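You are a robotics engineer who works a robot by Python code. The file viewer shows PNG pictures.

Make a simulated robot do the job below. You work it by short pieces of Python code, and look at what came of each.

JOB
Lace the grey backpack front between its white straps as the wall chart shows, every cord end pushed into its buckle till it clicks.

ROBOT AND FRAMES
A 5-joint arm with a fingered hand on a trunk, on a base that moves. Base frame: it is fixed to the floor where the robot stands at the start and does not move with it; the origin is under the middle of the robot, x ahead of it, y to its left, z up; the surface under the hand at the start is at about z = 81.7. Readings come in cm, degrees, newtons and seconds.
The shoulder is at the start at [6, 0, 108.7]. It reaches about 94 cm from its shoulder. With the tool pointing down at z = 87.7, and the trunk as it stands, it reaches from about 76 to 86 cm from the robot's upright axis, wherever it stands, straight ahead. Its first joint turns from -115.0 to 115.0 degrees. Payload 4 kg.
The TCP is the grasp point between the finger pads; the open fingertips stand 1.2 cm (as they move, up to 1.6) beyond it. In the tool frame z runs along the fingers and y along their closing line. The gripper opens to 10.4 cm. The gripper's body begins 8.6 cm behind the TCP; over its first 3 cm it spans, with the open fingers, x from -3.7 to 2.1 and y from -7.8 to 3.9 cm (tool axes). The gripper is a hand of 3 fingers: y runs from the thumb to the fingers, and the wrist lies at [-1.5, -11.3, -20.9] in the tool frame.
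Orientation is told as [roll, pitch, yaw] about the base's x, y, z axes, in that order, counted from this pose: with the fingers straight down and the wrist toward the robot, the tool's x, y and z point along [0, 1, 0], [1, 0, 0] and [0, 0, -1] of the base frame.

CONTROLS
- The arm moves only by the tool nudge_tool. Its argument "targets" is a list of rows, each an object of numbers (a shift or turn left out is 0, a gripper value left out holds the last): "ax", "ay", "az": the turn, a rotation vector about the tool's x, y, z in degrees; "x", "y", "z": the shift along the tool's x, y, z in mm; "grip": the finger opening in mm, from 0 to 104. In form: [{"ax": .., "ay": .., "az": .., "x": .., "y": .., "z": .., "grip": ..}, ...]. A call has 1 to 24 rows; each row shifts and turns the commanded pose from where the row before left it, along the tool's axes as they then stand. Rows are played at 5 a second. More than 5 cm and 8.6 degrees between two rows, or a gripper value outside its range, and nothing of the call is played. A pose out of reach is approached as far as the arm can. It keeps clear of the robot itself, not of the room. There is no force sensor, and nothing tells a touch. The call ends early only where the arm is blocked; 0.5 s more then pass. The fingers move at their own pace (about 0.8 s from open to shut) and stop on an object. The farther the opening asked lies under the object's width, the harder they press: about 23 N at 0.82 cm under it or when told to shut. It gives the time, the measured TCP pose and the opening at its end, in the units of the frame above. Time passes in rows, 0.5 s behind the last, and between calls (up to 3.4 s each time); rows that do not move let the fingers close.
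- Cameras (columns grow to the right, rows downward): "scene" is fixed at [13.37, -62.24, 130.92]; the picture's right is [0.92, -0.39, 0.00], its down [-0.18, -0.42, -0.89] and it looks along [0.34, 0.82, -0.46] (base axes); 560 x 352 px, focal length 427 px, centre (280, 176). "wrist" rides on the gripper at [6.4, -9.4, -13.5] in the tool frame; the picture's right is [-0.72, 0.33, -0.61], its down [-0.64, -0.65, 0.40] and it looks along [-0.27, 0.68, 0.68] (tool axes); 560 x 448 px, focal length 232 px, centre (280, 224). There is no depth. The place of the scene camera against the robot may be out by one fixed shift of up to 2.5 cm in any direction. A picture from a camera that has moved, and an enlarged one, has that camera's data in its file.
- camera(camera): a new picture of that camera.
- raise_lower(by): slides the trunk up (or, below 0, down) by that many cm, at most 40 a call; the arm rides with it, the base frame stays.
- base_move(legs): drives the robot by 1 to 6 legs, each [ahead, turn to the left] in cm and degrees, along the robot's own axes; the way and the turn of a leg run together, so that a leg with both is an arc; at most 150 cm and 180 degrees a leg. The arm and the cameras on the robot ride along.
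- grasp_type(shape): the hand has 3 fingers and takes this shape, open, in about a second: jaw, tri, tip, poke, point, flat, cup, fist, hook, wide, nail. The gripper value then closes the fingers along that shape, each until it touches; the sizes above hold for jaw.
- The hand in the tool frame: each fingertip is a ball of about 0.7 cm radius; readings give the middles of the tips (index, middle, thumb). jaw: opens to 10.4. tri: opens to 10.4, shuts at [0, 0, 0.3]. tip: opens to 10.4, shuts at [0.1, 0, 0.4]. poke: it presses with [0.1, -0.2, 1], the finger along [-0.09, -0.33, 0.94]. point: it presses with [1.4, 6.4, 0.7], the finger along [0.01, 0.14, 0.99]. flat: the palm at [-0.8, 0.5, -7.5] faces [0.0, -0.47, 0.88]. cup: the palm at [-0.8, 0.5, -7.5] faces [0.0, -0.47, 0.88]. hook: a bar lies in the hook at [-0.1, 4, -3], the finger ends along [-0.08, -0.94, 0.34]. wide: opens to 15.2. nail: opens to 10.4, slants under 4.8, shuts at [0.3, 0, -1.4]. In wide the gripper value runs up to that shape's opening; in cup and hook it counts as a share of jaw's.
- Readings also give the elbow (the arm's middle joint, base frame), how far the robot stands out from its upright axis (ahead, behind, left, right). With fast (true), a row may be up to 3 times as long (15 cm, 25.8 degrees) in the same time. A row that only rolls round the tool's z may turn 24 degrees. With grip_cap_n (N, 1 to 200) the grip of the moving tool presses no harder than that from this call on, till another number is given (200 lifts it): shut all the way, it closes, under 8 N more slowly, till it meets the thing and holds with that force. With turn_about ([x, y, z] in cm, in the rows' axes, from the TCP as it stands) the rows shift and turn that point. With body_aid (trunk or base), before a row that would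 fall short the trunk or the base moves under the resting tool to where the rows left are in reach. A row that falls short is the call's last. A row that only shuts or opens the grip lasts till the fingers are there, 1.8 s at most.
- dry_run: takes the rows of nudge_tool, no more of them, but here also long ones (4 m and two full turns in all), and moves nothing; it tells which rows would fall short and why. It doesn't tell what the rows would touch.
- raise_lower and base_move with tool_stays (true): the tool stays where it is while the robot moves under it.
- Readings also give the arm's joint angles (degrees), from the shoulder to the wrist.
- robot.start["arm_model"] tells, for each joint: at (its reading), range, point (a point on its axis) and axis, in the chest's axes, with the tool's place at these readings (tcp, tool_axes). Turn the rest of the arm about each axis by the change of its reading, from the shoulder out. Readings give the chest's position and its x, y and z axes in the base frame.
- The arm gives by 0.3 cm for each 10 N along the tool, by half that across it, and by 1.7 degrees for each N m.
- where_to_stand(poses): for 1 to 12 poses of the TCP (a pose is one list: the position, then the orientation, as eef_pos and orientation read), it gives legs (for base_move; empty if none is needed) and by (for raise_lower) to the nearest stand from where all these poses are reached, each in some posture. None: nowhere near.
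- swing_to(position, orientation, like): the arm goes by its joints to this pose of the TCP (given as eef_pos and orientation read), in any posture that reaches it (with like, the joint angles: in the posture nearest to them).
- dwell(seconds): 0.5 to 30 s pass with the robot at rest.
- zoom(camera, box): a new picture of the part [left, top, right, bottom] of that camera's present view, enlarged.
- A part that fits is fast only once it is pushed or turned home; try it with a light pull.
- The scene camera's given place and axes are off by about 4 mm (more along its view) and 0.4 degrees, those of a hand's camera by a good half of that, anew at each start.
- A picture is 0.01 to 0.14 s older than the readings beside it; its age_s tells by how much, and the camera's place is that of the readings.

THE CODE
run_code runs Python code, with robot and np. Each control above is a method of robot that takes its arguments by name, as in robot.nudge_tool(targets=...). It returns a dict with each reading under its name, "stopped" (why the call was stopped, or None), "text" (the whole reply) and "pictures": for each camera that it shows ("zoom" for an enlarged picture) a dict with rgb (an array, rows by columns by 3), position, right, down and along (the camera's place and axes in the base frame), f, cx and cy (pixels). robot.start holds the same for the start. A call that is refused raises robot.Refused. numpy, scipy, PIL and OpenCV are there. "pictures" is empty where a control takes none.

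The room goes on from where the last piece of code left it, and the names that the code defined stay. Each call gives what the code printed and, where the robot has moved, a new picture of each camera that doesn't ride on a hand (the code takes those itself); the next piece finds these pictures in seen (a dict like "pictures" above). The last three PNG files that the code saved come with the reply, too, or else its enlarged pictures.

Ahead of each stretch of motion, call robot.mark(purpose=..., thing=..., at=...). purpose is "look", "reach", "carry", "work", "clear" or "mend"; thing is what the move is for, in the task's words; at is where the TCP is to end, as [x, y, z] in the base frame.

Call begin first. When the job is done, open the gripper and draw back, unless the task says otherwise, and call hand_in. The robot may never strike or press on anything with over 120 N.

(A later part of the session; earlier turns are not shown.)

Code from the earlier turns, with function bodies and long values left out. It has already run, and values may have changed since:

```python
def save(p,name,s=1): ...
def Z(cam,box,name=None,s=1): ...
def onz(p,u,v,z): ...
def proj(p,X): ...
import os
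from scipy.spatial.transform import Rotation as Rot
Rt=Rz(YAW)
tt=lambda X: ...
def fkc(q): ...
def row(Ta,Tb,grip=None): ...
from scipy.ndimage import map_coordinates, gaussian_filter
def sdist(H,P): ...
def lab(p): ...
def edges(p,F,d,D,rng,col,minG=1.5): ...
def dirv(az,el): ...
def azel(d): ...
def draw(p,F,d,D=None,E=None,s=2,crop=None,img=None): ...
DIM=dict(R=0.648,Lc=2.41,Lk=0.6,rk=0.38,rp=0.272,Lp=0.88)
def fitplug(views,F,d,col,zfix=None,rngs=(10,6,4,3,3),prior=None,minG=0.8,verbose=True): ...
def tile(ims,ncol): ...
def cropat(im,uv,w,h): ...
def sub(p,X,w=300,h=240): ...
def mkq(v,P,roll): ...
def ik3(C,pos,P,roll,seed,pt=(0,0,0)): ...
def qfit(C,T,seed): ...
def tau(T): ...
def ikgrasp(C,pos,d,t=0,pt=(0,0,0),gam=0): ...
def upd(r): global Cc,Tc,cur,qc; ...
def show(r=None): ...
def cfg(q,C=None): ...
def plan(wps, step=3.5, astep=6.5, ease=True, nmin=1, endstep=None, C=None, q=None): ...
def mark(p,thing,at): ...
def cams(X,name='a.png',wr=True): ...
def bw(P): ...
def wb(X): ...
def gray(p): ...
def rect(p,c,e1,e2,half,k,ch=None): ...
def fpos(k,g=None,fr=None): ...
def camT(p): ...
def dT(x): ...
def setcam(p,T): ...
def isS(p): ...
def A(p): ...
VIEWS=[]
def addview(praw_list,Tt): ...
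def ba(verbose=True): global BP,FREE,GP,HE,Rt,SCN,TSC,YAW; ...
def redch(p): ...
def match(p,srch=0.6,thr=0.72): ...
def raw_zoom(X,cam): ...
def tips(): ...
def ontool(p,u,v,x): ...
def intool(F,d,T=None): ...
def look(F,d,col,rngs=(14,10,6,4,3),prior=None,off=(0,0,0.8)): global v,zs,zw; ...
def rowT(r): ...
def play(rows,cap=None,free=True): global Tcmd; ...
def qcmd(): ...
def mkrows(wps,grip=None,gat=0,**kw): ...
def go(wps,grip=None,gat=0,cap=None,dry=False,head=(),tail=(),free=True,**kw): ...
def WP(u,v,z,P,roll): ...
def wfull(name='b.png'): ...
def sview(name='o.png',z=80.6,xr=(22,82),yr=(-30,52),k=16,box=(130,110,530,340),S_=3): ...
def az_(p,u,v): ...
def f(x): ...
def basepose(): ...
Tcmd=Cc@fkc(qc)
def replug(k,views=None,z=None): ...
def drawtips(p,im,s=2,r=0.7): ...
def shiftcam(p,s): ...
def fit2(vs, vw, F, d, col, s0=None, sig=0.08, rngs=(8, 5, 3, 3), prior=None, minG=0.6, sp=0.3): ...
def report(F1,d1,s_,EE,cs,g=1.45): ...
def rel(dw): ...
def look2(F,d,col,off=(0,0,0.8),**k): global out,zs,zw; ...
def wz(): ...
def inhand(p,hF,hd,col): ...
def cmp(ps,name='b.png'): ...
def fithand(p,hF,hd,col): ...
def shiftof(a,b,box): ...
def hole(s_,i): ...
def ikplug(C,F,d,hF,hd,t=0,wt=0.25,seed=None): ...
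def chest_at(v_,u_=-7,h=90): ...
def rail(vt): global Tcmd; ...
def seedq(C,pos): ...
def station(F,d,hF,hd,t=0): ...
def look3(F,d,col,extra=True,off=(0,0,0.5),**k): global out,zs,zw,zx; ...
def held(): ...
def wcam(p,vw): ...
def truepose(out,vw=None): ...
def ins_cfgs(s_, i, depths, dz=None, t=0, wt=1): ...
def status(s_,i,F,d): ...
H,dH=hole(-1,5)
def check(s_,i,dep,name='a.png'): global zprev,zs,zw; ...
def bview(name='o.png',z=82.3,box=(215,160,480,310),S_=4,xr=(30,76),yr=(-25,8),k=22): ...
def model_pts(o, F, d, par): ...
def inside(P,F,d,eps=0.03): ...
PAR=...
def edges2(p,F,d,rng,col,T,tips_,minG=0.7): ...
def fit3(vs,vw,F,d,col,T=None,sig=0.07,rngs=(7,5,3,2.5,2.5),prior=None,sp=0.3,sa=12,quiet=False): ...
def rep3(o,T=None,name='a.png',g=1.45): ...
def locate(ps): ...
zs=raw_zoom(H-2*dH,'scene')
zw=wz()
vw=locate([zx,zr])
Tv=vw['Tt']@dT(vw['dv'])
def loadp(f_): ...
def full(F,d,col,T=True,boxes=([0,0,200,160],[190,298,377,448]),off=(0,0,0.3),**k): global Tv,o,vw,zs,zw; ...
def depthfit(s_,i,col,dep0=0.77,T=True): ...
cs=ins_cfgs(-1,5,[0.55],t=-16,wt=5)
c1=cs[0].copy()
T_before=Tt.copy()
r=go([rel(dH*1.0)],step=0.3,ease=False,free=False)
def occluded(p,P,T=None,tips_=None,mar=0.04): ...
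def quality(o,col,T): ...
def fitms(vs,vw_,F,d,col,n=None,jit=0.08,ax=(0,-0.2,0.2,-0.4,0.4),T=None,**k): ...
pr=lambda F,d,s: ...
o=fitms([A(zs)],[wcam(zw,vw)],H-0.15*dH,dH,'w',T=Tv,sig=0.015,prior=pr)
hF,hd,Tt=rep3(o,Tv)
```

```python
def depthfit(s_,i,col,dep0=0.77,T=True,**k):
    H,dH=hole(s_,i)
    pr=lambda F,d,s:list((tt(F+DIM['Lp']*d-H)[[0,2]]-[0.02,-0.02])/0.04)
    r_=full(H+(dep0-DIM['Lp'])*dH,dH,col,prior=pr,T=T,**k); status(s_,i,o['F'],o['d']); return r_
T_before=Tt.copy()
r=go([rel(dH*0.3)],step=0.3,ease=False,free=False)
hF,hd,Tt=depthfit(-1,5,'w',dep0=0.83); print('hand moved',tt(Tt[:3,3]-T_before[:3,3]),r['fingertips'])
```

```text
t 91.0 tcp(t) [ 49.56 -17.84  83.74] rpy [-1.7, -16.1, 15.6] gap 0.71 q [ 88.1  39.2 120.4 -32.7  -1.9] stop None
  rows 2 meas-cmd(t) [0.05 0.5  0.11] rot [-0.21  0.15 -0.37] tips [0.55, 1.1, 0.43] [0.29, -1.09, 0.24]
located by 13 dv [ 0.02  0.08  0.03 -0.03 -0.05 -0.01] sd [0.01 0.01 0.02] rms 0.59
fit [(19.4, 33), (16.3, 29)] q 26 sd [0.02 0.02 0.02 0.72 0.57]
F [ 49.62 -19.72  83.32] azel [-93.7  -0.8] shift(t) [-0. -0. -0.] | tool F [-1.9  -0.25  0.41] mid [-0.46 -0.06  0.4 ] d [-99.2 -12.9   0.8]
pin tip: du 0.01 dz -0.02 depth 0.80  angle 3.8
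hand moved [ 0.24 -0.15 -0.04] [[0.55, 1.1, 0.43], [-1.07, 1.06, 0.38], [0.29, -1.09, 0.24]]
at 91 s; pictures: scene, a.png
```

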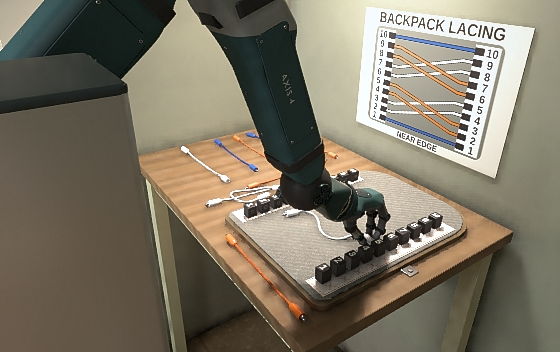

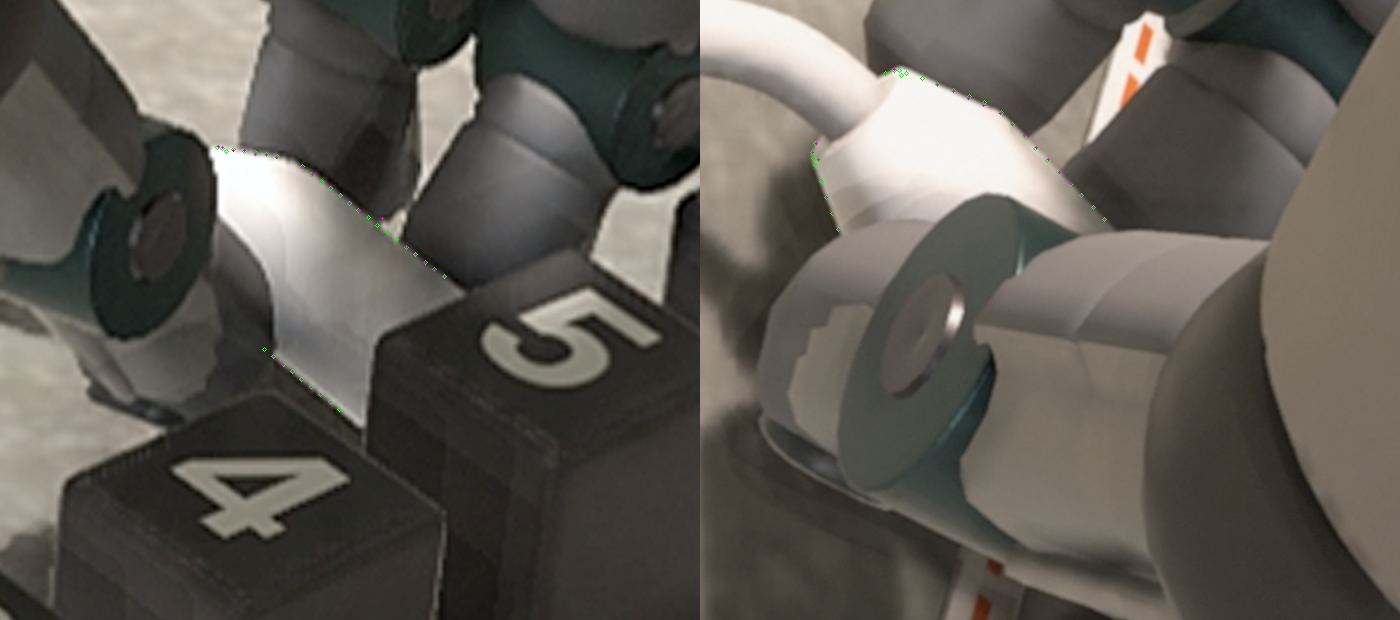

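```python
for st_ in (1.0,0.35):
    T_before=Tt.copy()
    r=go([rel(-dH*st_)],step=0.5,ease=False,free=False)
    hF,hd,Tt=depthfit(-1,5,'w',dep0=0.75); print('hand moved',tt(Tt[:3,3]-T_before[:3,3]),'lag',tt(Tt[:3,3]-Tcmd[:3,3]),r['fingertips'])
    if tt(o['F'])[1]>-19.62: break
```

```text
t 91.8 tcp(t) [ 49.54 -17.51  83.64] rpy [-2.0, -15.9, 16.4] gap 0.7 q [ 87.6  39.3 120.2 -32.5  -2.4] stop None
  rows 3 meas-cmd(t) [ 0.03 -0.18  0.01] rot [-0.01 -0.18 -0.19] tips [0.55, 1.1, 0.43] [0.1, -1.14, 0.16]
located by 12 dv [ 0.05  0.06 -0.06 -0.06 -0.05 -0.02] sd [0.01 0.01 0.02] rms 0.63
fit [(17.3, 30), (16.5, 27)] q 25 sd [0.02 0.02 0.02 0.71 0.57]
F [ 49.63 -19.72  83.31] azel [-93.1   0.4] shift(t) [ 0. -0. -0.] | tool F [-2.25 -0.24  0.43] mid [-0.81 -0.05  0.44] d [-99.2 -12.7  -0.7]
pin tip: du 0.02 dz -0.01 depth 0.80  angle 3.2
hand moved [-0.06  0.35 -0.01] lag [ 0.07 -0.13  0.08] [[0.55, 1.1, 0.43], [-1.07, 1.06, 0.38], [0.1, -1.14, 0.16]]
t 92.5 tcp(t) [ 49.54 -17.37  83.51] rpy [-1.8, -15.9, 16.5] gap 0.7 q [ 87.4  39.3 120.3 -32.4  -2.3] stop None
  rows 1 meas-cmd(t) [ 0.03 -0.37 -0.12] rot [ 0.   -0.14  0.11] tips [0.6, 1.01, 0.32] [0.0, -1.1, 0.23]
located by 13 dv [-0.02  0.02 -0.05  0.04 -0.09 -0.02] sd [0.01 0.01 0.01] rms 0.57
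fit [(17.4, 28), (17.0, 30)] q 26 sd [0.02 0.01 0.02 0.68 0.55]
F [ 49.61 -19.63  83.31] azel [-91.5   1.2] shift(t) [ 0. -0.  0.] | tool F [-2.22 -0.18  0.29] mid [-0.78 -0.04  0.31] d [-99.5  -9.7  -1.6]
pin tip: du 0.03 dz 0.00 depth 0.70  angle 1.9
hand moved [-0.04  0.06 -0.15] lag [ 0.03 -0.39 -0.07] [[0.6, 1.01, 0.32], [-1.07, 1.06, 0.38], [0.0, -1.1, 0.23]]
at 92 s; pictures: scene, a.png
```

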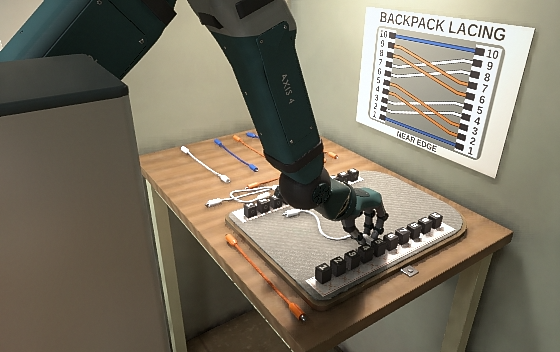

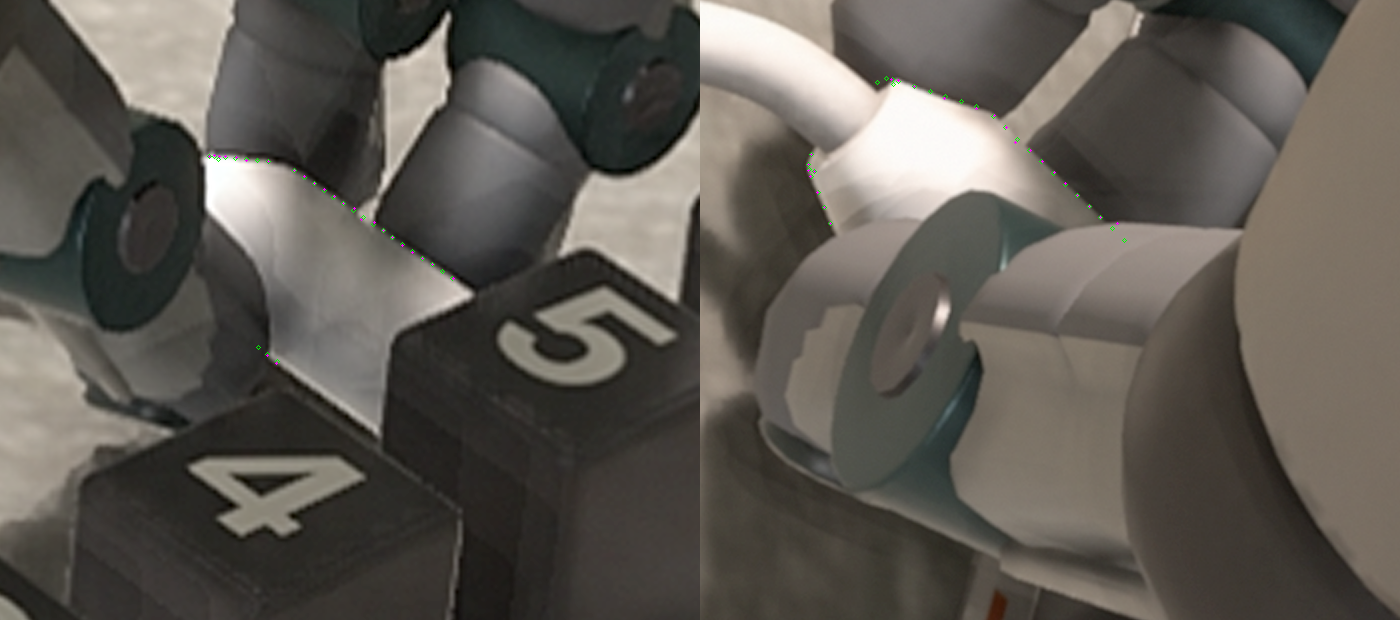

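```python
T_before=Tt.copy()
r=go([rel(dH*0.45)],step=0.5,ease=False,free=False)
hF,hd,Tt=depthfit(-1,5,'w',dep0=0.75); print('hand moved',tt(Tt[:3,3]-T_before[:3,3]),'lag',tt(Tt[:3,3]-Tcmd[:3,3]),r['fingertips'])
```

```text
t 93.0 tcp(t) [ 49.52 -17.33  83.53] rpy [-1.8, -15.8, 16.2] gap 0.7 q [ 87.7  39.3 120.1 -32.3  -2.1] stop None
  rows 1 meas-cmd(t) [ 0.01  0.13 -0.1 ] rot [ 0.1  -0.12 -0.02] tips [0.6, 1.01, 0.32] [0.08, -1.12, 0.19]
located by 13 dv [ 0.02  0.01 -0.07  0.11 -0.04  0.02] sd [0.01 0.01 0.01] rms 0.60
fit [(18.0, 31), (15.2, 27)] q 24 sd [0.02 0.02 0.02 0.71 0.58]
F [ 49.62 -19.57  83.3 ] azel [-92.3   1.1] shift(t) [ 0. -0.  0.] | tool F [-2.26 -0.14  0.34] mid [-0.82  0.01  0.37] d [-99.4 -10.6  -1.9]
pin tip: du 0.03 dz -0.00 depth 0.65  angle 2.6
hand moved [-0.02  0.09  0.03] lag [ 0.01  0.16 -0.03] [[0.6, 1.01, 0.32], [-1.07, 1.06, 0.38], [0.08, -1.12, 0.19]]
at 93 s; pictures: scene, a.png
```

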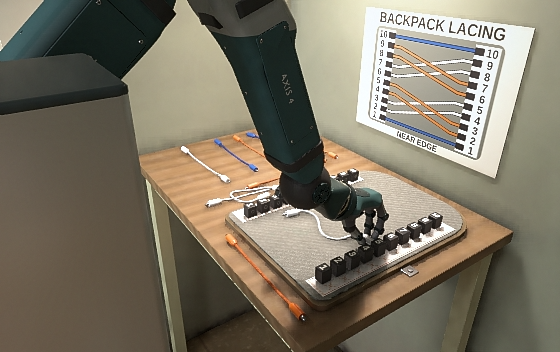

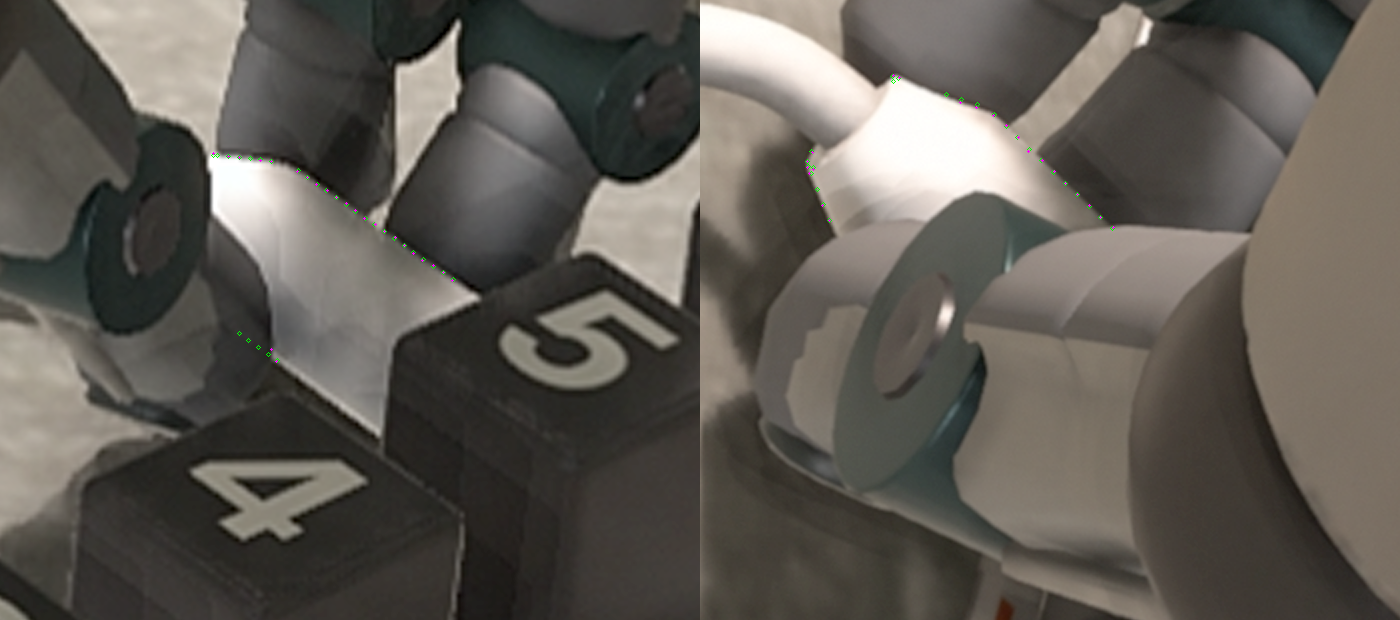

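```python
r=play([dict(grip=15)],free=False)
hF,hd,Tt=depthfit(-1,5,'w',dep0=0.55); print('lag',tt(Tt[:3,3]-Tcmd[:3,3]),r['fingertips'])
```

```text
t 94.1 tcp(t) [ 49.59 -17.59  83.61] rpy [-1.8, -15.8, 16.1] gap 1.74 q [ 87.7  39.4 120.1 -32.3  -2.1] stop None
  rows 1 meas-cmd(t) [ 0.08 -0.13 -0.02] rot [ 0.1  -0.15  0.07] tips [0.64, 1.53, 0.43] [-0.06, -1.62, 0.33]
located by 12 dv [ 0.08  0.03 -0.1   0.09 -0.04  0.  ] sd [0.01 0.01 0.02] rms 0.63
fit [(14.9, 33), (28.7, 49)] q 31 sd [0.02 0.01 0.02 0.69 0.54]
F [ 49.61 -19.57  83.31] azel [-92.3   0.9] shift(t) [-0.   -0.   -0.01] | tool F [-2.04 -0.23  0.42] mid [-0.6  -0.08  0.44] d [-99.4 -10.5  -1.4]
pin tip: du 0.02 dz -0.01 depth 0.64  angle 2.5
lag [ 0.08 -0.05  0.08] [[0.64, 1.53, 0.43], [-1.09, 1.5, 0.35], [-0.06, -1.62, 0.33]]
at 94 s; pictures: scene, a.png
```

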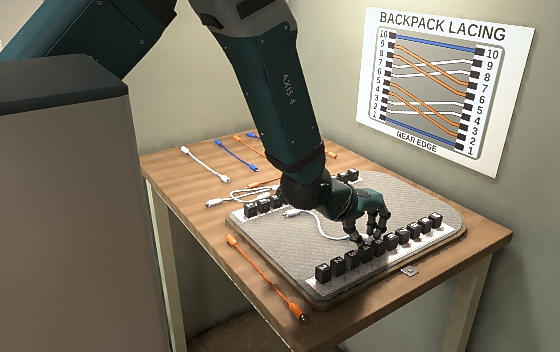

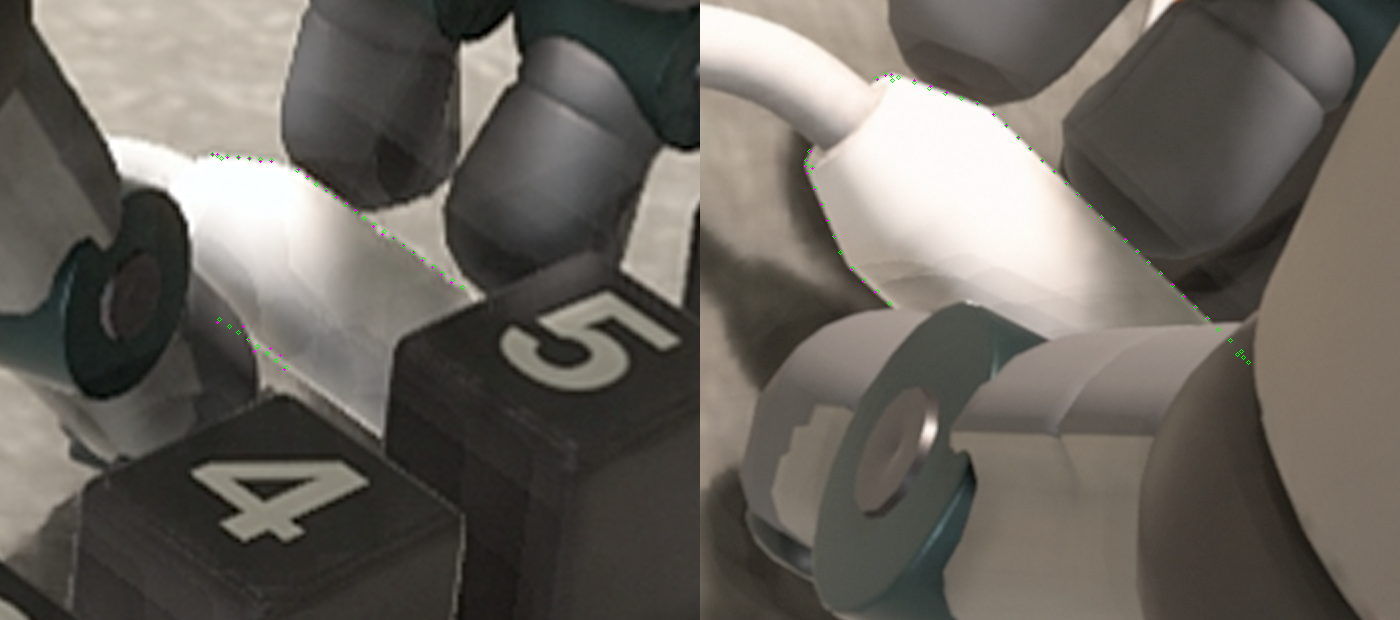

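```python
w1=rel(-dH*0.55+Rt@[-0.05,0,-0.05])
rows=mkrows([w1],step=0.6,ease=False)+[dict(grip=0)]
r=play(rows,cap=23,free=False)
hF,hd,Tt=depthfit(-1,5,'w',dep0=0.65); print('lag',tt(Tt[:3,3]-Tcmd[:3,3]),r['fingertips'])
for st_ in (0.8,0.45):
    T_before=Tt.copy()
    r=go([rel(dH*st_)],step=0.4,ease=False,free=False)
    hF,hd,Tt=depthfit(-1,5,'w',dep0=0.8); print('hand moved',tt(Tt[:3,3]-T_before[:3,3]),'lag',tt(Tt[:3,3]-Tcmd[:3,3]),r['fingertips'])
save(zs,'c.png',2)
```

```text
t 95.2 tcp(t) [ 49.59 -17.11  83.69] rpy [-1.9, -15.9, 16.6] gap 0.97 q [ 87.2  39.4 120.2 -32.4  -2.1] stop None
  rows 2 meas-cmd(t) [ 0.13 -0.21  0.11] rot [ 0.   -0.23  0.11] tips [0.56, 0.97, 0.27] [-0.05, -1.21, 0.15]
located by 13 dv [ 0.08 -0.01  0.03  0.07 -0.04 -0.05] sd [0.01 0.01 0.01] rms 0.58
fit [(18.9, 31), (15.6, 25)] q 26 sd [0.02 0.02 0.02 0.74 0.57]
F [ 49.6  -19.57  83.32] azel [-90.4   0.9] shift(t) [-0. -0. -0.] | tool F [-2.52 -0.28  0.36] mid [-1.07 -0.16  0.37] d [-99.7  -8.2  -0.6]
pin tip: du 0.04 dz 0.00 depth 0.65  angle 1.0
lag [ 0.12 -0.13  0.07] [[0.56, 0.97, 0.27], [-1.09, 1.02, 0.32], [-0.05, -1.21, 0.15]]
t 96.2 tcp(t) [ 49.47 -17.44  83.63] rpy [-1.7, -15.9, 16.0] gap 0.76 q [ 87.7  39.2 120.4 -32.6  -1.9] stop None
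  rows 3 meas-cmd(t) [0.01 0.26 0.05] rot [-0.01  0.03 -0.09] tips [0.6, 0.96, 0.44] [0.18, -1.06, 0.19]
located by 12 dv [-0.04  0.07 -0.11 -0.02 -0.06  0.03] sd [0.01 0.01 0.02] rms 0.69
fit [(17.8, 33), (15.4, 24)] q 25 sd [0.02 0.02 0.02 0.72 0.54]
F [ 49.6  -19.74  83.34] azel [-92.2  -1.1] shift(t) [0. 0. 0.] | tool F [-2.26 -0.18  0.46] mid [-0.82 -0.02  0.43] d [-99.4 -11.1   1.9]
pin tip: du 0.02 dz -0.01 depth 0.82  angle 2.5
hand moved [-0.07 -0.44  0.1 ] lag [0.05 0.23 0.18] [[0.6, 0.96, 0.44], [-1.17, 0.99, 0.36], [0.18, -1.06, 0.19]]
t 96.7 tcp(t) [ 49.51 -17.43  83.57] rpy [-1.7, -16.0, 15.9] gap 0.71 q [ 87.9  39.1 120.6 -32.7  -1.9] stop None
  rows 2 meas-cmd(t) [ 0.05  0.7  -0.01] rot [-0.12  0.18 -0.47] tips [0.6, 0.96, 0.44] [0.18, -1.06, 0.19]
located by 12 dv [ 0.12  0.09 -0.07 -0.04 -0.02 -0.09] sd [0.01 0.01 0.02] rms 0.68
fit [(18.9, 33), (11.7, 21)] q 23 sd [0.02 0.02 0.02 0.78 0.6 ]
F [ 49.6  -19.75  83.33] azel [-92.3  -1.2] shift(t) [0. 0. 0.] | tool F [-2.43 -0.23  0.35] mid [-0.99 -0.07  0.32] d [-99.3 -11.3   1.9]
pin tip: du 0.01 dz -0.01 depth 0.82  angle 2.6
hand moved [ 0.06  0.17 -0.1 ] lag [0.12 0.83 0.07] [[0.6, 0.96, 0.44], [-1.17, 0.99, 0.36], [0.18, -1.06, 0.19]]
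at 97 s; pictures: scene, a.png, c.png
```

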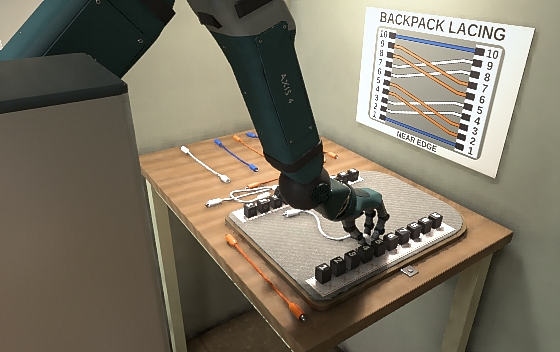

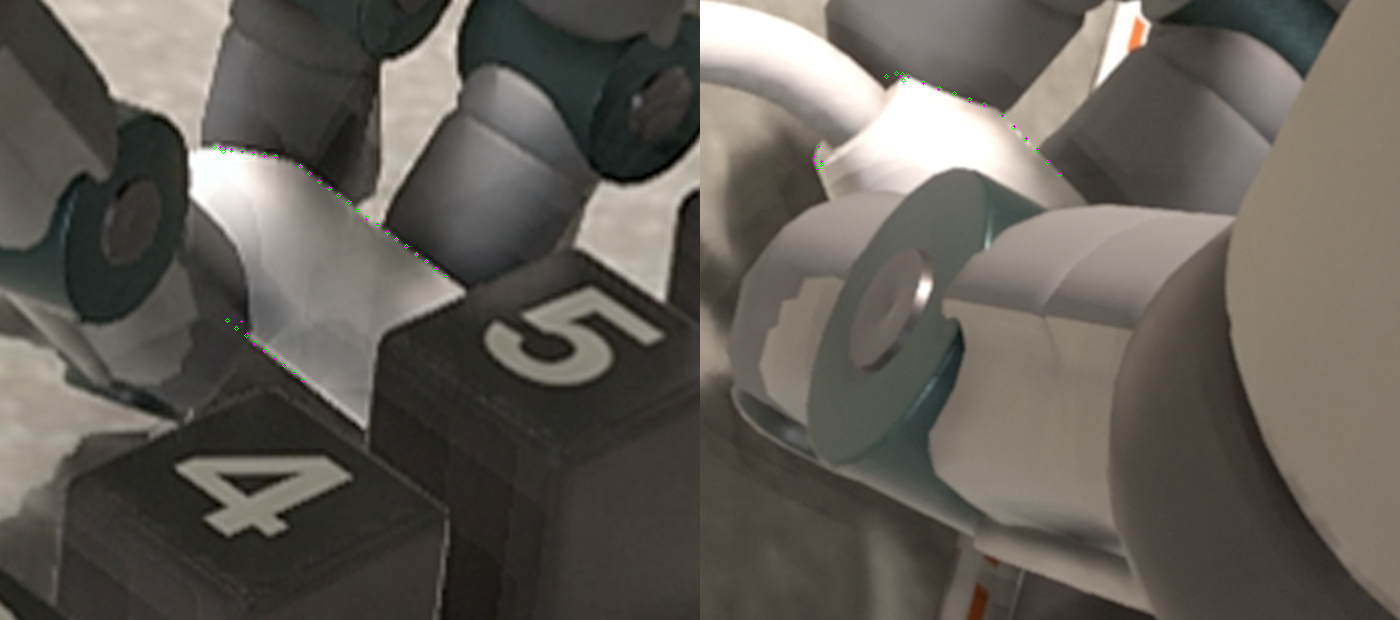

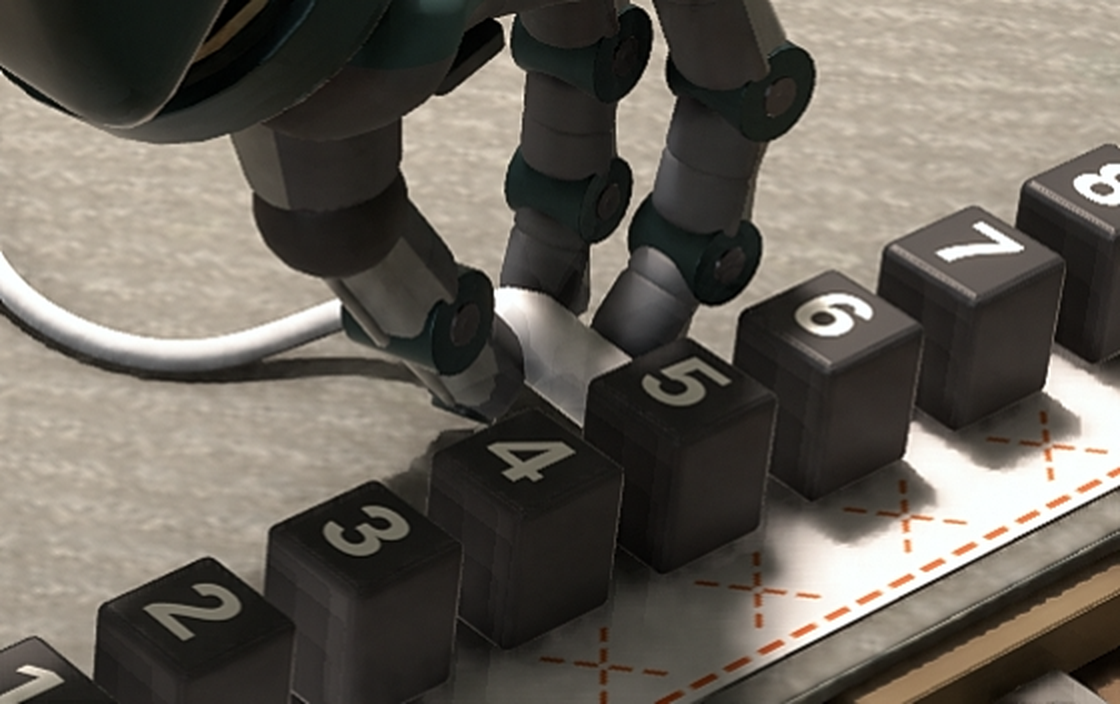

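```python
Ms=[np.linalg.inv(v_['Tt'])@v_['T'] for v_ in VIEWS]
X_=np.array([np.r_[M[:3,3],np.degrees(Rot.from_matrix(Ms[0][:3,:3].T@M[:3,:3]).as_rotvec())] for M in Ms]); print(X_.mean(0),X_.std(0)); print(X_[-6:])
Tcam_tool=np.eye(4); Tcam_tool[:3,3]=X_[:,:3].mean(0); Tcam_tool[:3,:3]=Ms[0][:3,:3]@Rot.from_rotvec(np.radians(X_[:,3:].mean(0))).as_matrix()
def toolof(vw): return vw['Tt']@dT(vw['dv'])@np.linalg.inv(vw['Tt'])@vw['T']@np.linalg.inv(Tcam_tool)
for v_ in VIEWS[-16:]:
    T=toolof(v_); print(tt(T[:3,3]),'read',tt(v_['Tt'][:3,3]),'pic',tt((v_['T']@np.linalg.inv(Tcam_tool))[:3,3]))
```

```text
[  6.36  -9.5  -13.52   0.01   0.08   0.11] [0.08 0.06 0.07 0.07 0.06 0.08]
[[  6.45  -9.48 -13.62  -0.04   0.06   0.13]
 [  6.3   -9.47 -13.55   0.09   0.1    0.14]
 [  6.34  -9.49 -13.42   0.04   0.13   0.17]
 [  6.35  -9.56 -13.51  -0.05   0.01   0.21]
 [  6.44  -9.51 -13.48   0.04   0.     0.14]
 [  6.24  -9.55 -13.6   -0.13   0.11   0.14]]
[ 49.85 -17.35  83.67] read [ 49.85 -17.41  83.65] pic [ 49.89 -17.3   83.56]
[ 49.89 -17.88  83.71] read [ 49.76 -17.88  83.62] pic [ 49.77 -17.89  83.62]
[ 49.83 -17.52  83.78] read [ 49.8  -17.54  83.78] pic [ 49.84 -17.55  83.68]
[ 49.81 -17.61  83.73] read [ 49.88 -17.61  83.64] pic [ 49.75 -17.65  83.68]
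[ 49.79 -17.72  83.75] read [ 49.73 -17.6   83.69] pic [ 49.68 -17.79  83.64]
[ 49.74 -17.12  83.69] read [ 49.72 -17.1   83.56] pic [ 49.68 -17.22  83.65]
[ 49.65 -17.    83.72] read [ 49.55 -17.14  83.69] pic [ 49.57 -16.95  83.73]
[ 49.63 -17.65  83.73] read [ 49.52 -17.61  83.77] pic [ 49.75 -17.59  83.73]
[ 49.62 -17.73  83.74] read [ 49.56 -17.84  83.74] pic [ 49.53 -17.76  83.75]
[ 49.58 -17.52  83.67] read [ 49.54 -17.51  83.64] pic [ 49.54 -17.57  83.6 ]
[ 49.51 -17.3   83.65] read [ 49.54 -17.37  83.51] pic [ 49.5  -17.28  83.6 ]
[ 49.56 -17.35  83.65] read [ 49.52 -17.33  83.53] pic [ 49.57 -17.37  83.58]
[ 49.64 -17.53  83.63] read [ 49.59 -17.59  83.61] pic [ 49.64 -17.62  83.53]
[ 49.52 -17.03  83.61] read [ 49.59 -17.11  83.69] pic [ 49.52 -17.11  83.64]
[ 49.5  -17.37  83.7 ] read [ 49.47 -17.44  83.63] pic [ 49.46 -17.33  83.57]
[ 49.48 -17.46  83.71] read [ 49.51 -17.43  83.57] pic [ 49.42 -17.58  83.63]
at 97 s; pictures: none, as the robot has not moved
```

```python
def full(F,d,col,T=True,boxes=([0,0,200,160],[190,298,377,448]),off=(0,0,0.3),**k):
    global zs,zw,vw,o,Tv
    zw=raw_zoom(F-1.5*d,'wrist'); zs=raw_zoom(F-1.2*d+off,'scene')
    vw=locate([Z('wrist',b) for b in boxes]) if boxes else locate([zw]); Tv=toolof(vw)
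    if len(vw['obs'])>5: VIEWS.append(vw)
    o=fitms([A(zs)],[wcam(zw,vw)],F,d,col,T=Tv if T else None,sig=max(0.015,vw['sd'][:3].max()),**k); return rep3(o,Tv)
Tcmd[:3,3]+=Rt@[0.05,0,0.08]
c0=rel(-dH*0.72); up=c0.copy(); up[:3]+=Rt@[-0.3,0.3,2.2]
end=WP(45.2,-21.0,88.5,140,0)
mark('clear','white cord, right end',end)
r=go([c0],step=0.8,ease=False,tail=[dict(grip=17)],free=False)
r=go([up,end],step=2.0)
mark('reach','white cord, left end',Rt@[44.5,-3,83.3])
r=rail(-3.5)
hF,hd,Tt=full(Rt@np.array([42.9,-1.2,82.42]),Rt@dirv(168,0),'w',boxes=([0,0,250,200],[150,250,398,448]),prior=lambda F,d,s:[d[2]/0.01])
wf=wfull('b.png')
```

```text
t 98.0 tcp(t) [ 49.39 -17.38  83.68] rpy [-1.6, -16.1, 16.1] gap 1.73 q [ 87.6  39.3 120.5 -32.9  -2. ] stop None
  rows 2 meas-cmd(t) [-0.12  0.02  0.02] rot [-0.21  0.17  0.02] tips [0.51, 1.66, 0.39] [0.01, -1.71, 0.32]
t 99.6 tcp(t) [ 45.16 -20.98  88.45] rpy [0.2, -3.1, 10.3] gap 1.73 q [ 91.3  26.7 122.6  -9.5   0.4] stop None
  rows 6 meas-cmd(t) [-0.04  0.02 -0.05] rot [-0.12  0.18  0.27] tips [0.61, 1.47, 0.39] [0.01, -1.71, 0.32]
base [-7.17 -3.61 89.52] asked -3.5 -0.4 meas-cmd [ 0.09 -0.02  0.01]
t 101.6 tcp(t) [45.42  2.09 88.42] rpy [0.0, -2.9, 9.9] gap 1.73 q [ 91.4  26.8 122.4  -9.1   0.1] stop None
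located by 8 dv [-0.01 -0.08 -0.06  0.12 -0.04  0.05] sd [0.01 0.01 0.03] rms 0.69
fit [(72.9, 117), (70.7, 116)] q 109 sd [0.01 0.02 0.01 0.11 0.15]
F [42.86 -1.27 82.4 ] azel [168.2   0.2] shift(t) [ 0.01 -0.02 -0.02] | tool F [-3.42 -2.68  5.91] mid [-3.67 -1.25  5.99] d [ 17.1 -98.4  -5.1]
at 102 s; pictures: scene, a.png, b.png
```

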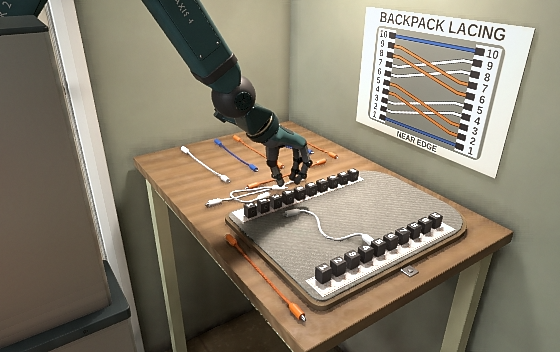

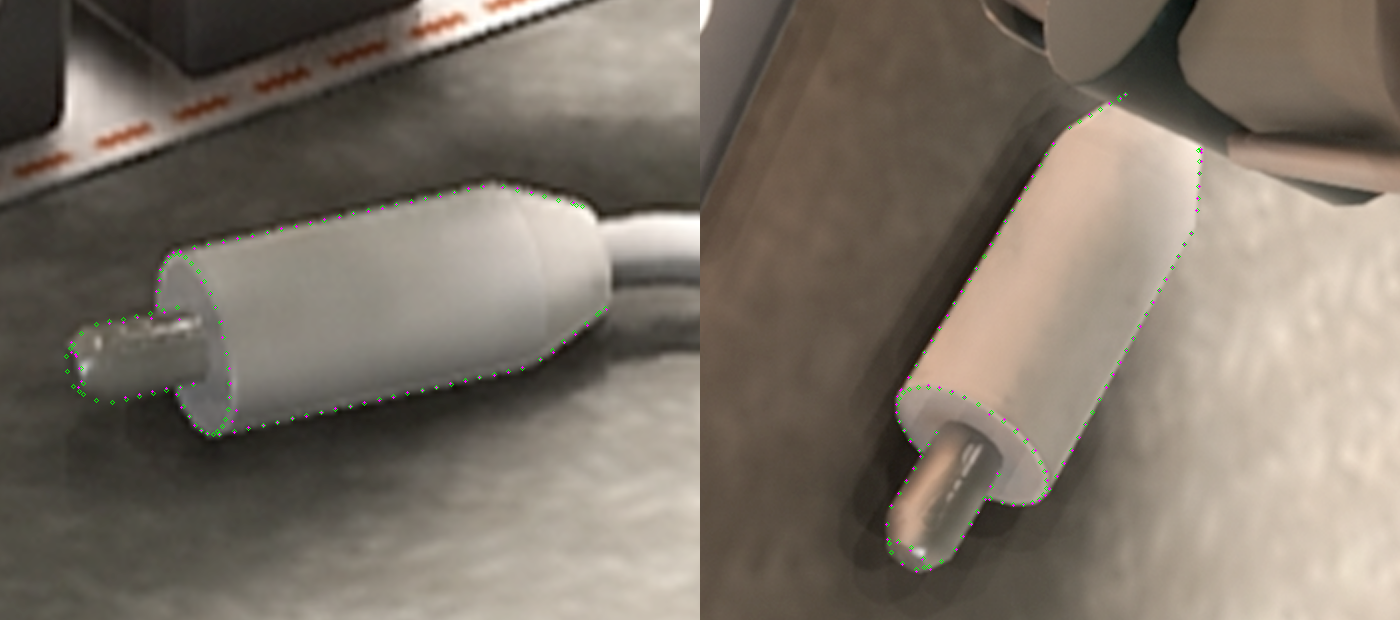

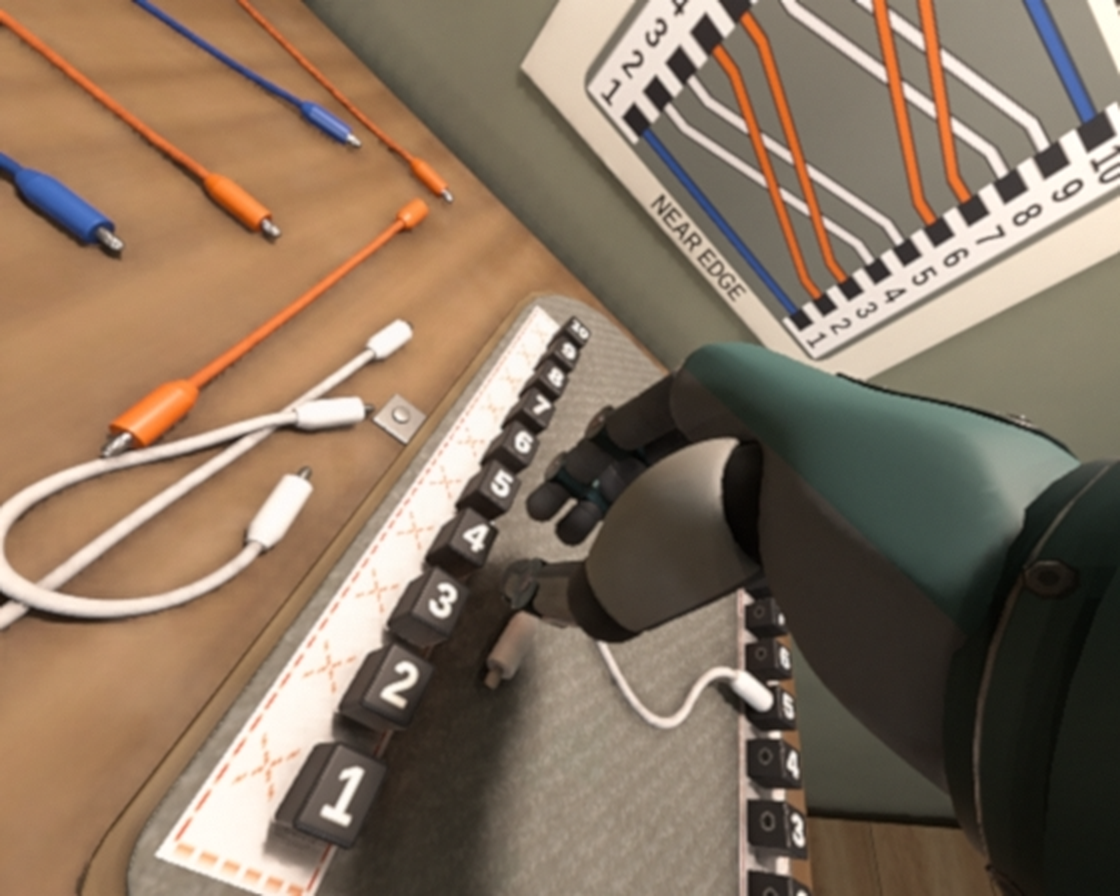

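```python
def cfg_pt(Pt,pt,t=0,roll=0):
    P=143+t; q,e=ik3(Cc,Rt@np.array(Pt,float),P,roll,qc,pt=pt); assert e<0.01; return cfg(q)
pm=(-1.1,3.15,0.38); zt=82.8
wps=[cfg_pt([46.6,-0.65,zt+2.6],pm),cfg_pt([46.6,-0.7,zt],pm)]
mark('mend','white cord, left end (turn it)',cfg_pt([44.4,-3.85,zt],pm))
r=go(wps,grip=50,step=1.3)
wps=[cfg_pt(p_+[zt],pm) for p_ in ([46.55,-1.4],[46.3,-2.35],[45.6,-3.25],[44.85,-3.7],[44.3,-3.85])]
r=go(wps,step=0.8,free=False)
zs=raw_zoom(Rt@[43,-2.5,83],'scene'); save(zs,'b.png',2); print([tt(t) for t in tips()])
hF,hd,Tt=full(Rt@np.array([42.95,-1.1,82.4]),Rt@dirv(92,0),'w',boxes=([0,150,250,350],[100,260,335,448]),prior=lambda F,d,s:[d[2]/0.01,(F[2]-82.4)/0.03],rngs=(12,8,5,3,2.5),ax=(0,-0.3,0.3,-0.6,0.6))
```

```text
t 103.3 tcp(t) [43.55  0.37 83.27] rpy [0.1, 0.0, 8.2] gap 4.86 q [ 93.2  33.  123.2 -13.2   0. ] stop None
  rows 7 meas-cmd(t) [ 0.02 -0.23  0.09] rot [-0.01  0.12 -0.04] tips [0.58, 3.19, 0.45] [-0.04, -3.16, 0.27]
t 105.1 tcp(t) [41.09 -2.31 83.22] rpy [0.0, 0.1, 4.8] gap 4.86 q [ 96.8  31.2 127.4 -15.6  -0.1] stop None
  rows 7 meas-cmd(t) [-0.22  0.04  0.04] rot [ 0.08  0.   -0.25] tips [0.58, 3.19, 0.45] [-0.04, -3.16, 0.27]
[array([44.33, -2.13, 82.76]), array([44.15, -3.9 , 82.76]), array([37.95, -1.97, 82.96])]
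located by 7 dv [ 0.13 -0.07  0.05  0.18 -0.13 -0.03] sd [0.   0.01 0.03] rms 0.92
fit [(18.7, 92), (11.2, 119)] q -2 sd [0.01 0.02 0.02 0.31 0.32]
F [43.   -1.91 82.41] azel [86.5  0.6] shift(t) [-0.02  0.   -0.02] | tool F [0.62 1.78 0.86] mid [-0.83  1.87  0.88] d [99.8 -6.2 -1.4]
at 105 s; pictures: scene, b.png, a.png
```

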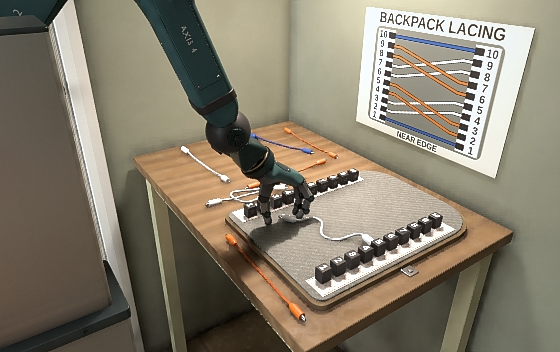

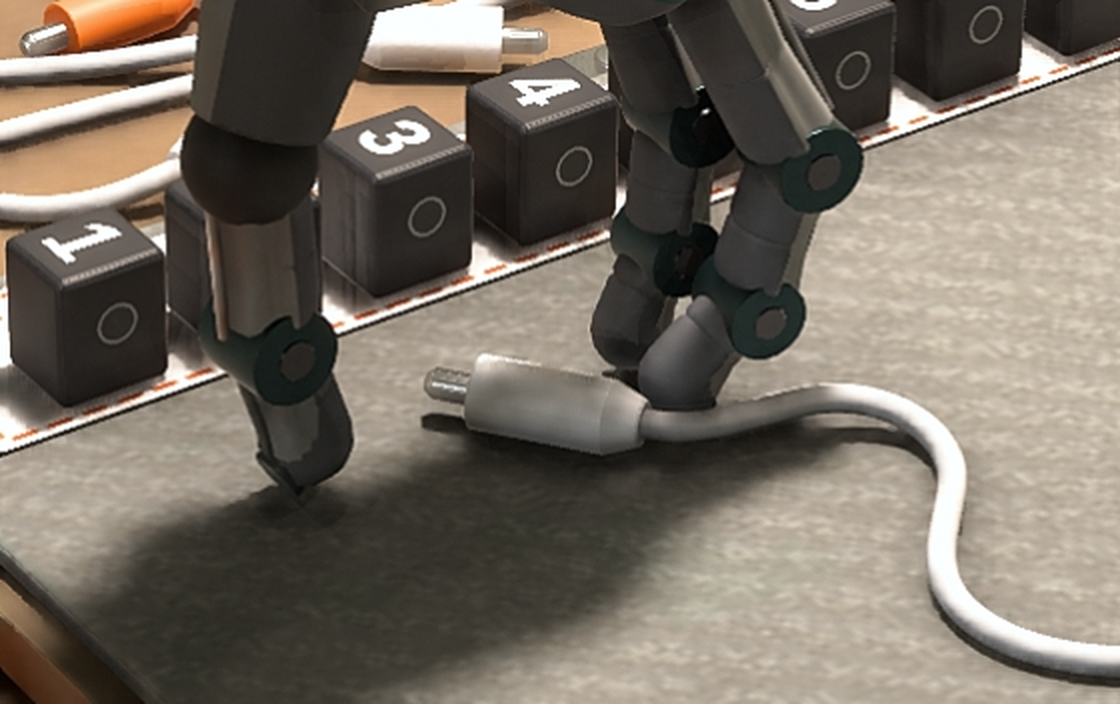

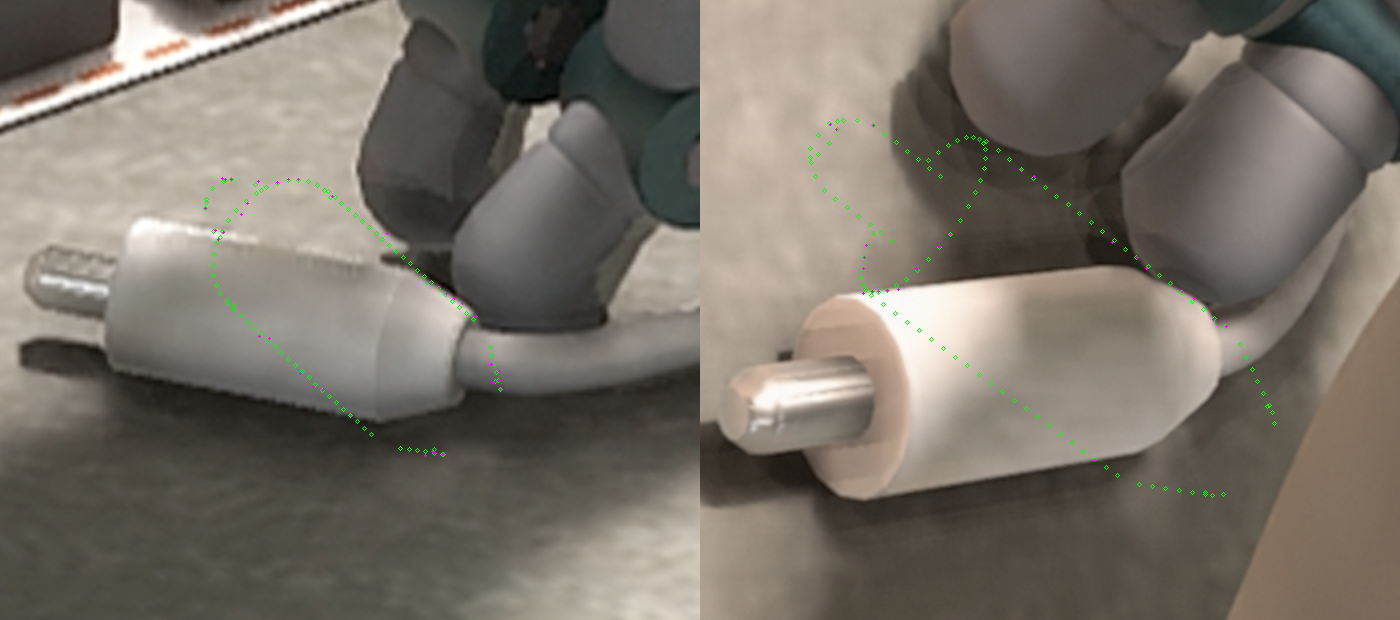

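```python
def from_px(p,tip,rear,z):
    Pa,Pb=onz(p,*tip,z),onz(p,*rear,z); d=(Pa-Pb)/np.linalg.norm(Pa-Pb); return (Pa+Pb)/2+d*1.06,d
def search(ps,c,col,z=82.4,R=2.0,azs=np.arange(0,360,6),T=None,top=4):
    # coarse outline search for a plug lying flat near c
    cand=[]; g=np.arange(-R,R+0.01,0.12); DX,DY=np.meshgrid(g,g); D=np.stack([DX.ravel(),DY.ravel(),0*DX.ravel()],1)
    GR=[]
    for p in ps:
        k=p['f']/np.linalg.norm(p['position']-c); Lb=lab(p); B=np.stack([gaussian_filter(Lb[...,i],0.05*k) for i in range(3)],-1)
        GR.append((np.gradient(B,axis=1)*0.05*k,np.gradient(B,axis=0)*0.05*k))
    for a in azs:
        d=Rt@dirv(a,0); F0=np.r_[c[:2],z]+1.3*d; sc_=np.zeros(len(D))
        for p,(gx,gy) in zip(ps,GR):
            o_=np.array(p['position']); P,Tn=model_pts(o_,F0,d,PAR); U=(o_-P)/np.linalg.norm(o_-P,axis=1)[:,None]
            ts=np.linspace(0.08,4.2,50); vis=~inside(P[:,None]+ts[None,:,None]*U[:,None],F0,d).any(1); P,Tn=P[vis],Tn[vis]
            uv=proj(p,P); t2=proj(p,P+0.01*Tn)-uv; t2/=np.linalg.norm(t2,axis=1)[:,None]
            Q=np.round(proj(p,P[None]+D[:,None])-0.5).astype(int); h,w=gx.shape[:2]; ok=(Q[...,0]>=0)&(Q[...,0]<w)&(Q[...,1]>=0)&(Q[...,1]<h)
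            X_=np.clip(Q[...,0],0,w-1); Y_=np.clip(Q[...,1],0,h-1); GX,GY=gx[Y_,X_],gy[Y_,X_]
            gn=np.linalg.norm(GX*t2[None,:,1,None]-GY*t2[None,:,0,None],axis=-1); gt=np.linalg.norm(GX*t2[None,:,0,None]+GY*t2[None,:,1,None],axis=-1)
            sc_+=(np.clip(gn-1.5*gt,0,4)*ok).sum(1)
        j=sc_.argmax(); cand.append((sc_[j],F0+D[j],d))
    cand.sort(key=lambda a:-a[0]); return cand[:top]
def lying(c,col,z=82.4,boxes=([0,150,250,350],[100,260,335,448]),azs=np.arange(0,360,6),R=2.0,wrist=True,name='a.png'):
    global zs,zw,vw,o,Tv
    zs=raw_zoom(c,'scene'); vs=[A(zs)]; vws=[]; sig=0.08; Tv=Tc
    if wrist:
        zw=raw_zoom(c,'wrist'); vw=locate([Z('wrist',b) for b in boxes]) if boxes else locate([zw]); Tv=toolof(vw); vws=[wcam(zw,vw)]; sig=max(0.015,vw['sd'][:3].max())
    best=None
    for s_,F,d in search(vs+vws,c,col,z,R,azs):
        o=fit3(vs,vws,F,d,col,T=Tv,sig=sig,prior=lambda F,d,s:[d[2]/0.03,(F[2]-z)/0.05],quiet=True); o['q'],o['info']=quality(o,col,Tv)
        if best is None or o['q']>best['q']: best=o
    o=best; print('fit',o['info']); return rep3(o,Tv,name=name)
hF,hd,Tt=lying(Rt@np.array([42.3,-3.6,82.4]),'w')
```

```text
located by 7 dv [ 0.13 -0.07  0.05  0.18 -0.13 -0.03] sd [0.   0.01 0.03] rms 0.92
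fit [(66.5, 104), (71.0, 115)]
F [41.47 -1.85 82.42] azel [126.7   0.1] shift(t) [ 0.01 -0.04 -0.04] | tool F [0.52 0.23 0.83] mid [-0.53  1.23  0.83] d [ 72.2 -69.2  -0.1]
at 105 s; pictures: a.png
```

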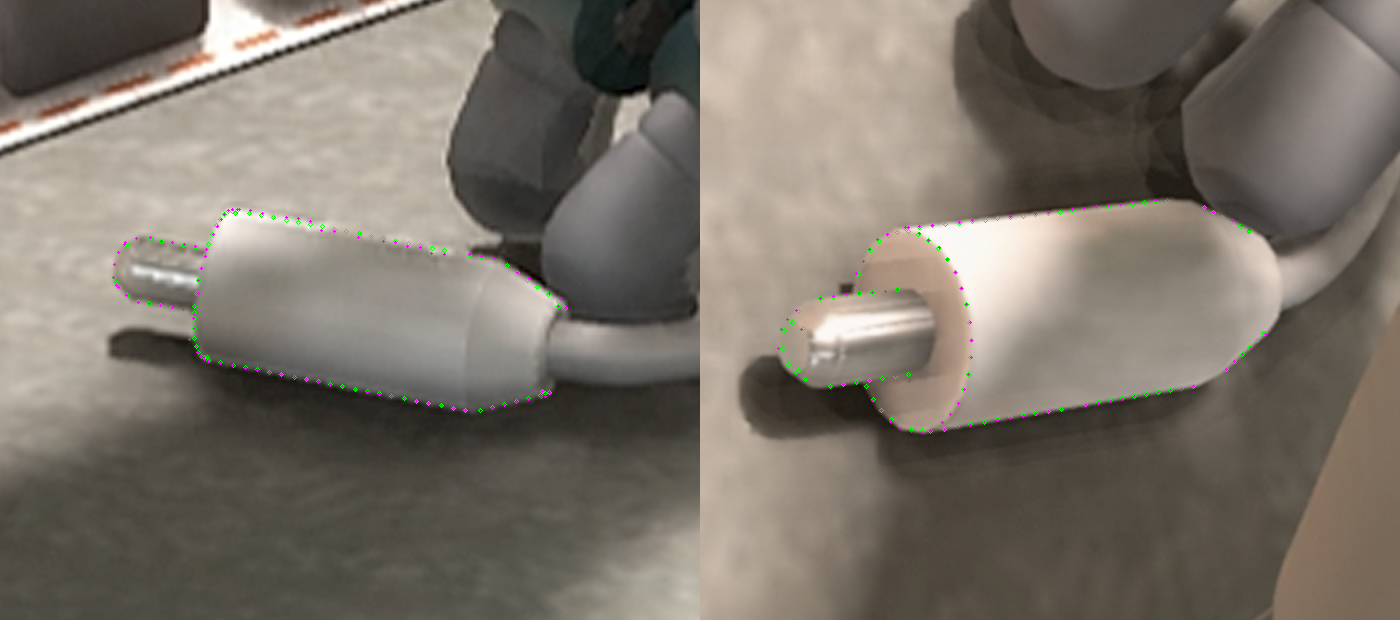

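```python
Rh=Tc[:3,:3]
seq=[((-0.4,0.3),44),((-0.72,0.6),38),((-0.72,1.0),30),((-0.7,1.35),23),((-0.55,1.55),19),((-0.4,1.7),15.5)]
c0=cfg(qcmd()); rows=[]; Ta=Tcmd
for (x_,y_),g_ in seq:
    q,e=ik3(Cc,c0[:3]+Rh@[x_,y_,0],c0[3],c0[4],qc); Tb=Cc@fkc(q); rows.append(row(Ta,Tb,g_)); Ta=Tb
r=play(rows,cap=4,free=False)
hF,hd,Tt=lying(Rt@np.array([42.9,-3.4,82.4]),'w',azs=np.arange(70,135,5),R=1.2)
```

```text
t 106.8 tcp(t) [42.85 -2.86 83.05] rpy [0.1, 0.2, 4.0] gap 2.03 q [ 97.2  32.9 123.9 -13.7   0.2] stop None
  rows 6 meas-cmd(t) [-0.1   0.11 -0.13] rot [0.18 0.1  0.1 ] tips [0.64, 1.41, 0.27] [0.01, -1.32, 0.18]
located by 9 dv [-0.13  0.01 -0.11  0.15 -0.1  -0.05] sd [0.   0.01 0.02] rms 0.89
fit [(32.0, 55), (57.4, 93)]
F [42.66 -1.55 82.37] azel [103.2  -0.7] shift(t) [ 0.01 -0.01 -0.01] | tool F [ 1.33 -0.44  0.81] mid [-0.03  0.08  0.79] d [ 93.4 -35.7   1.7]
at 107 s; pictures: scene, a.png
```

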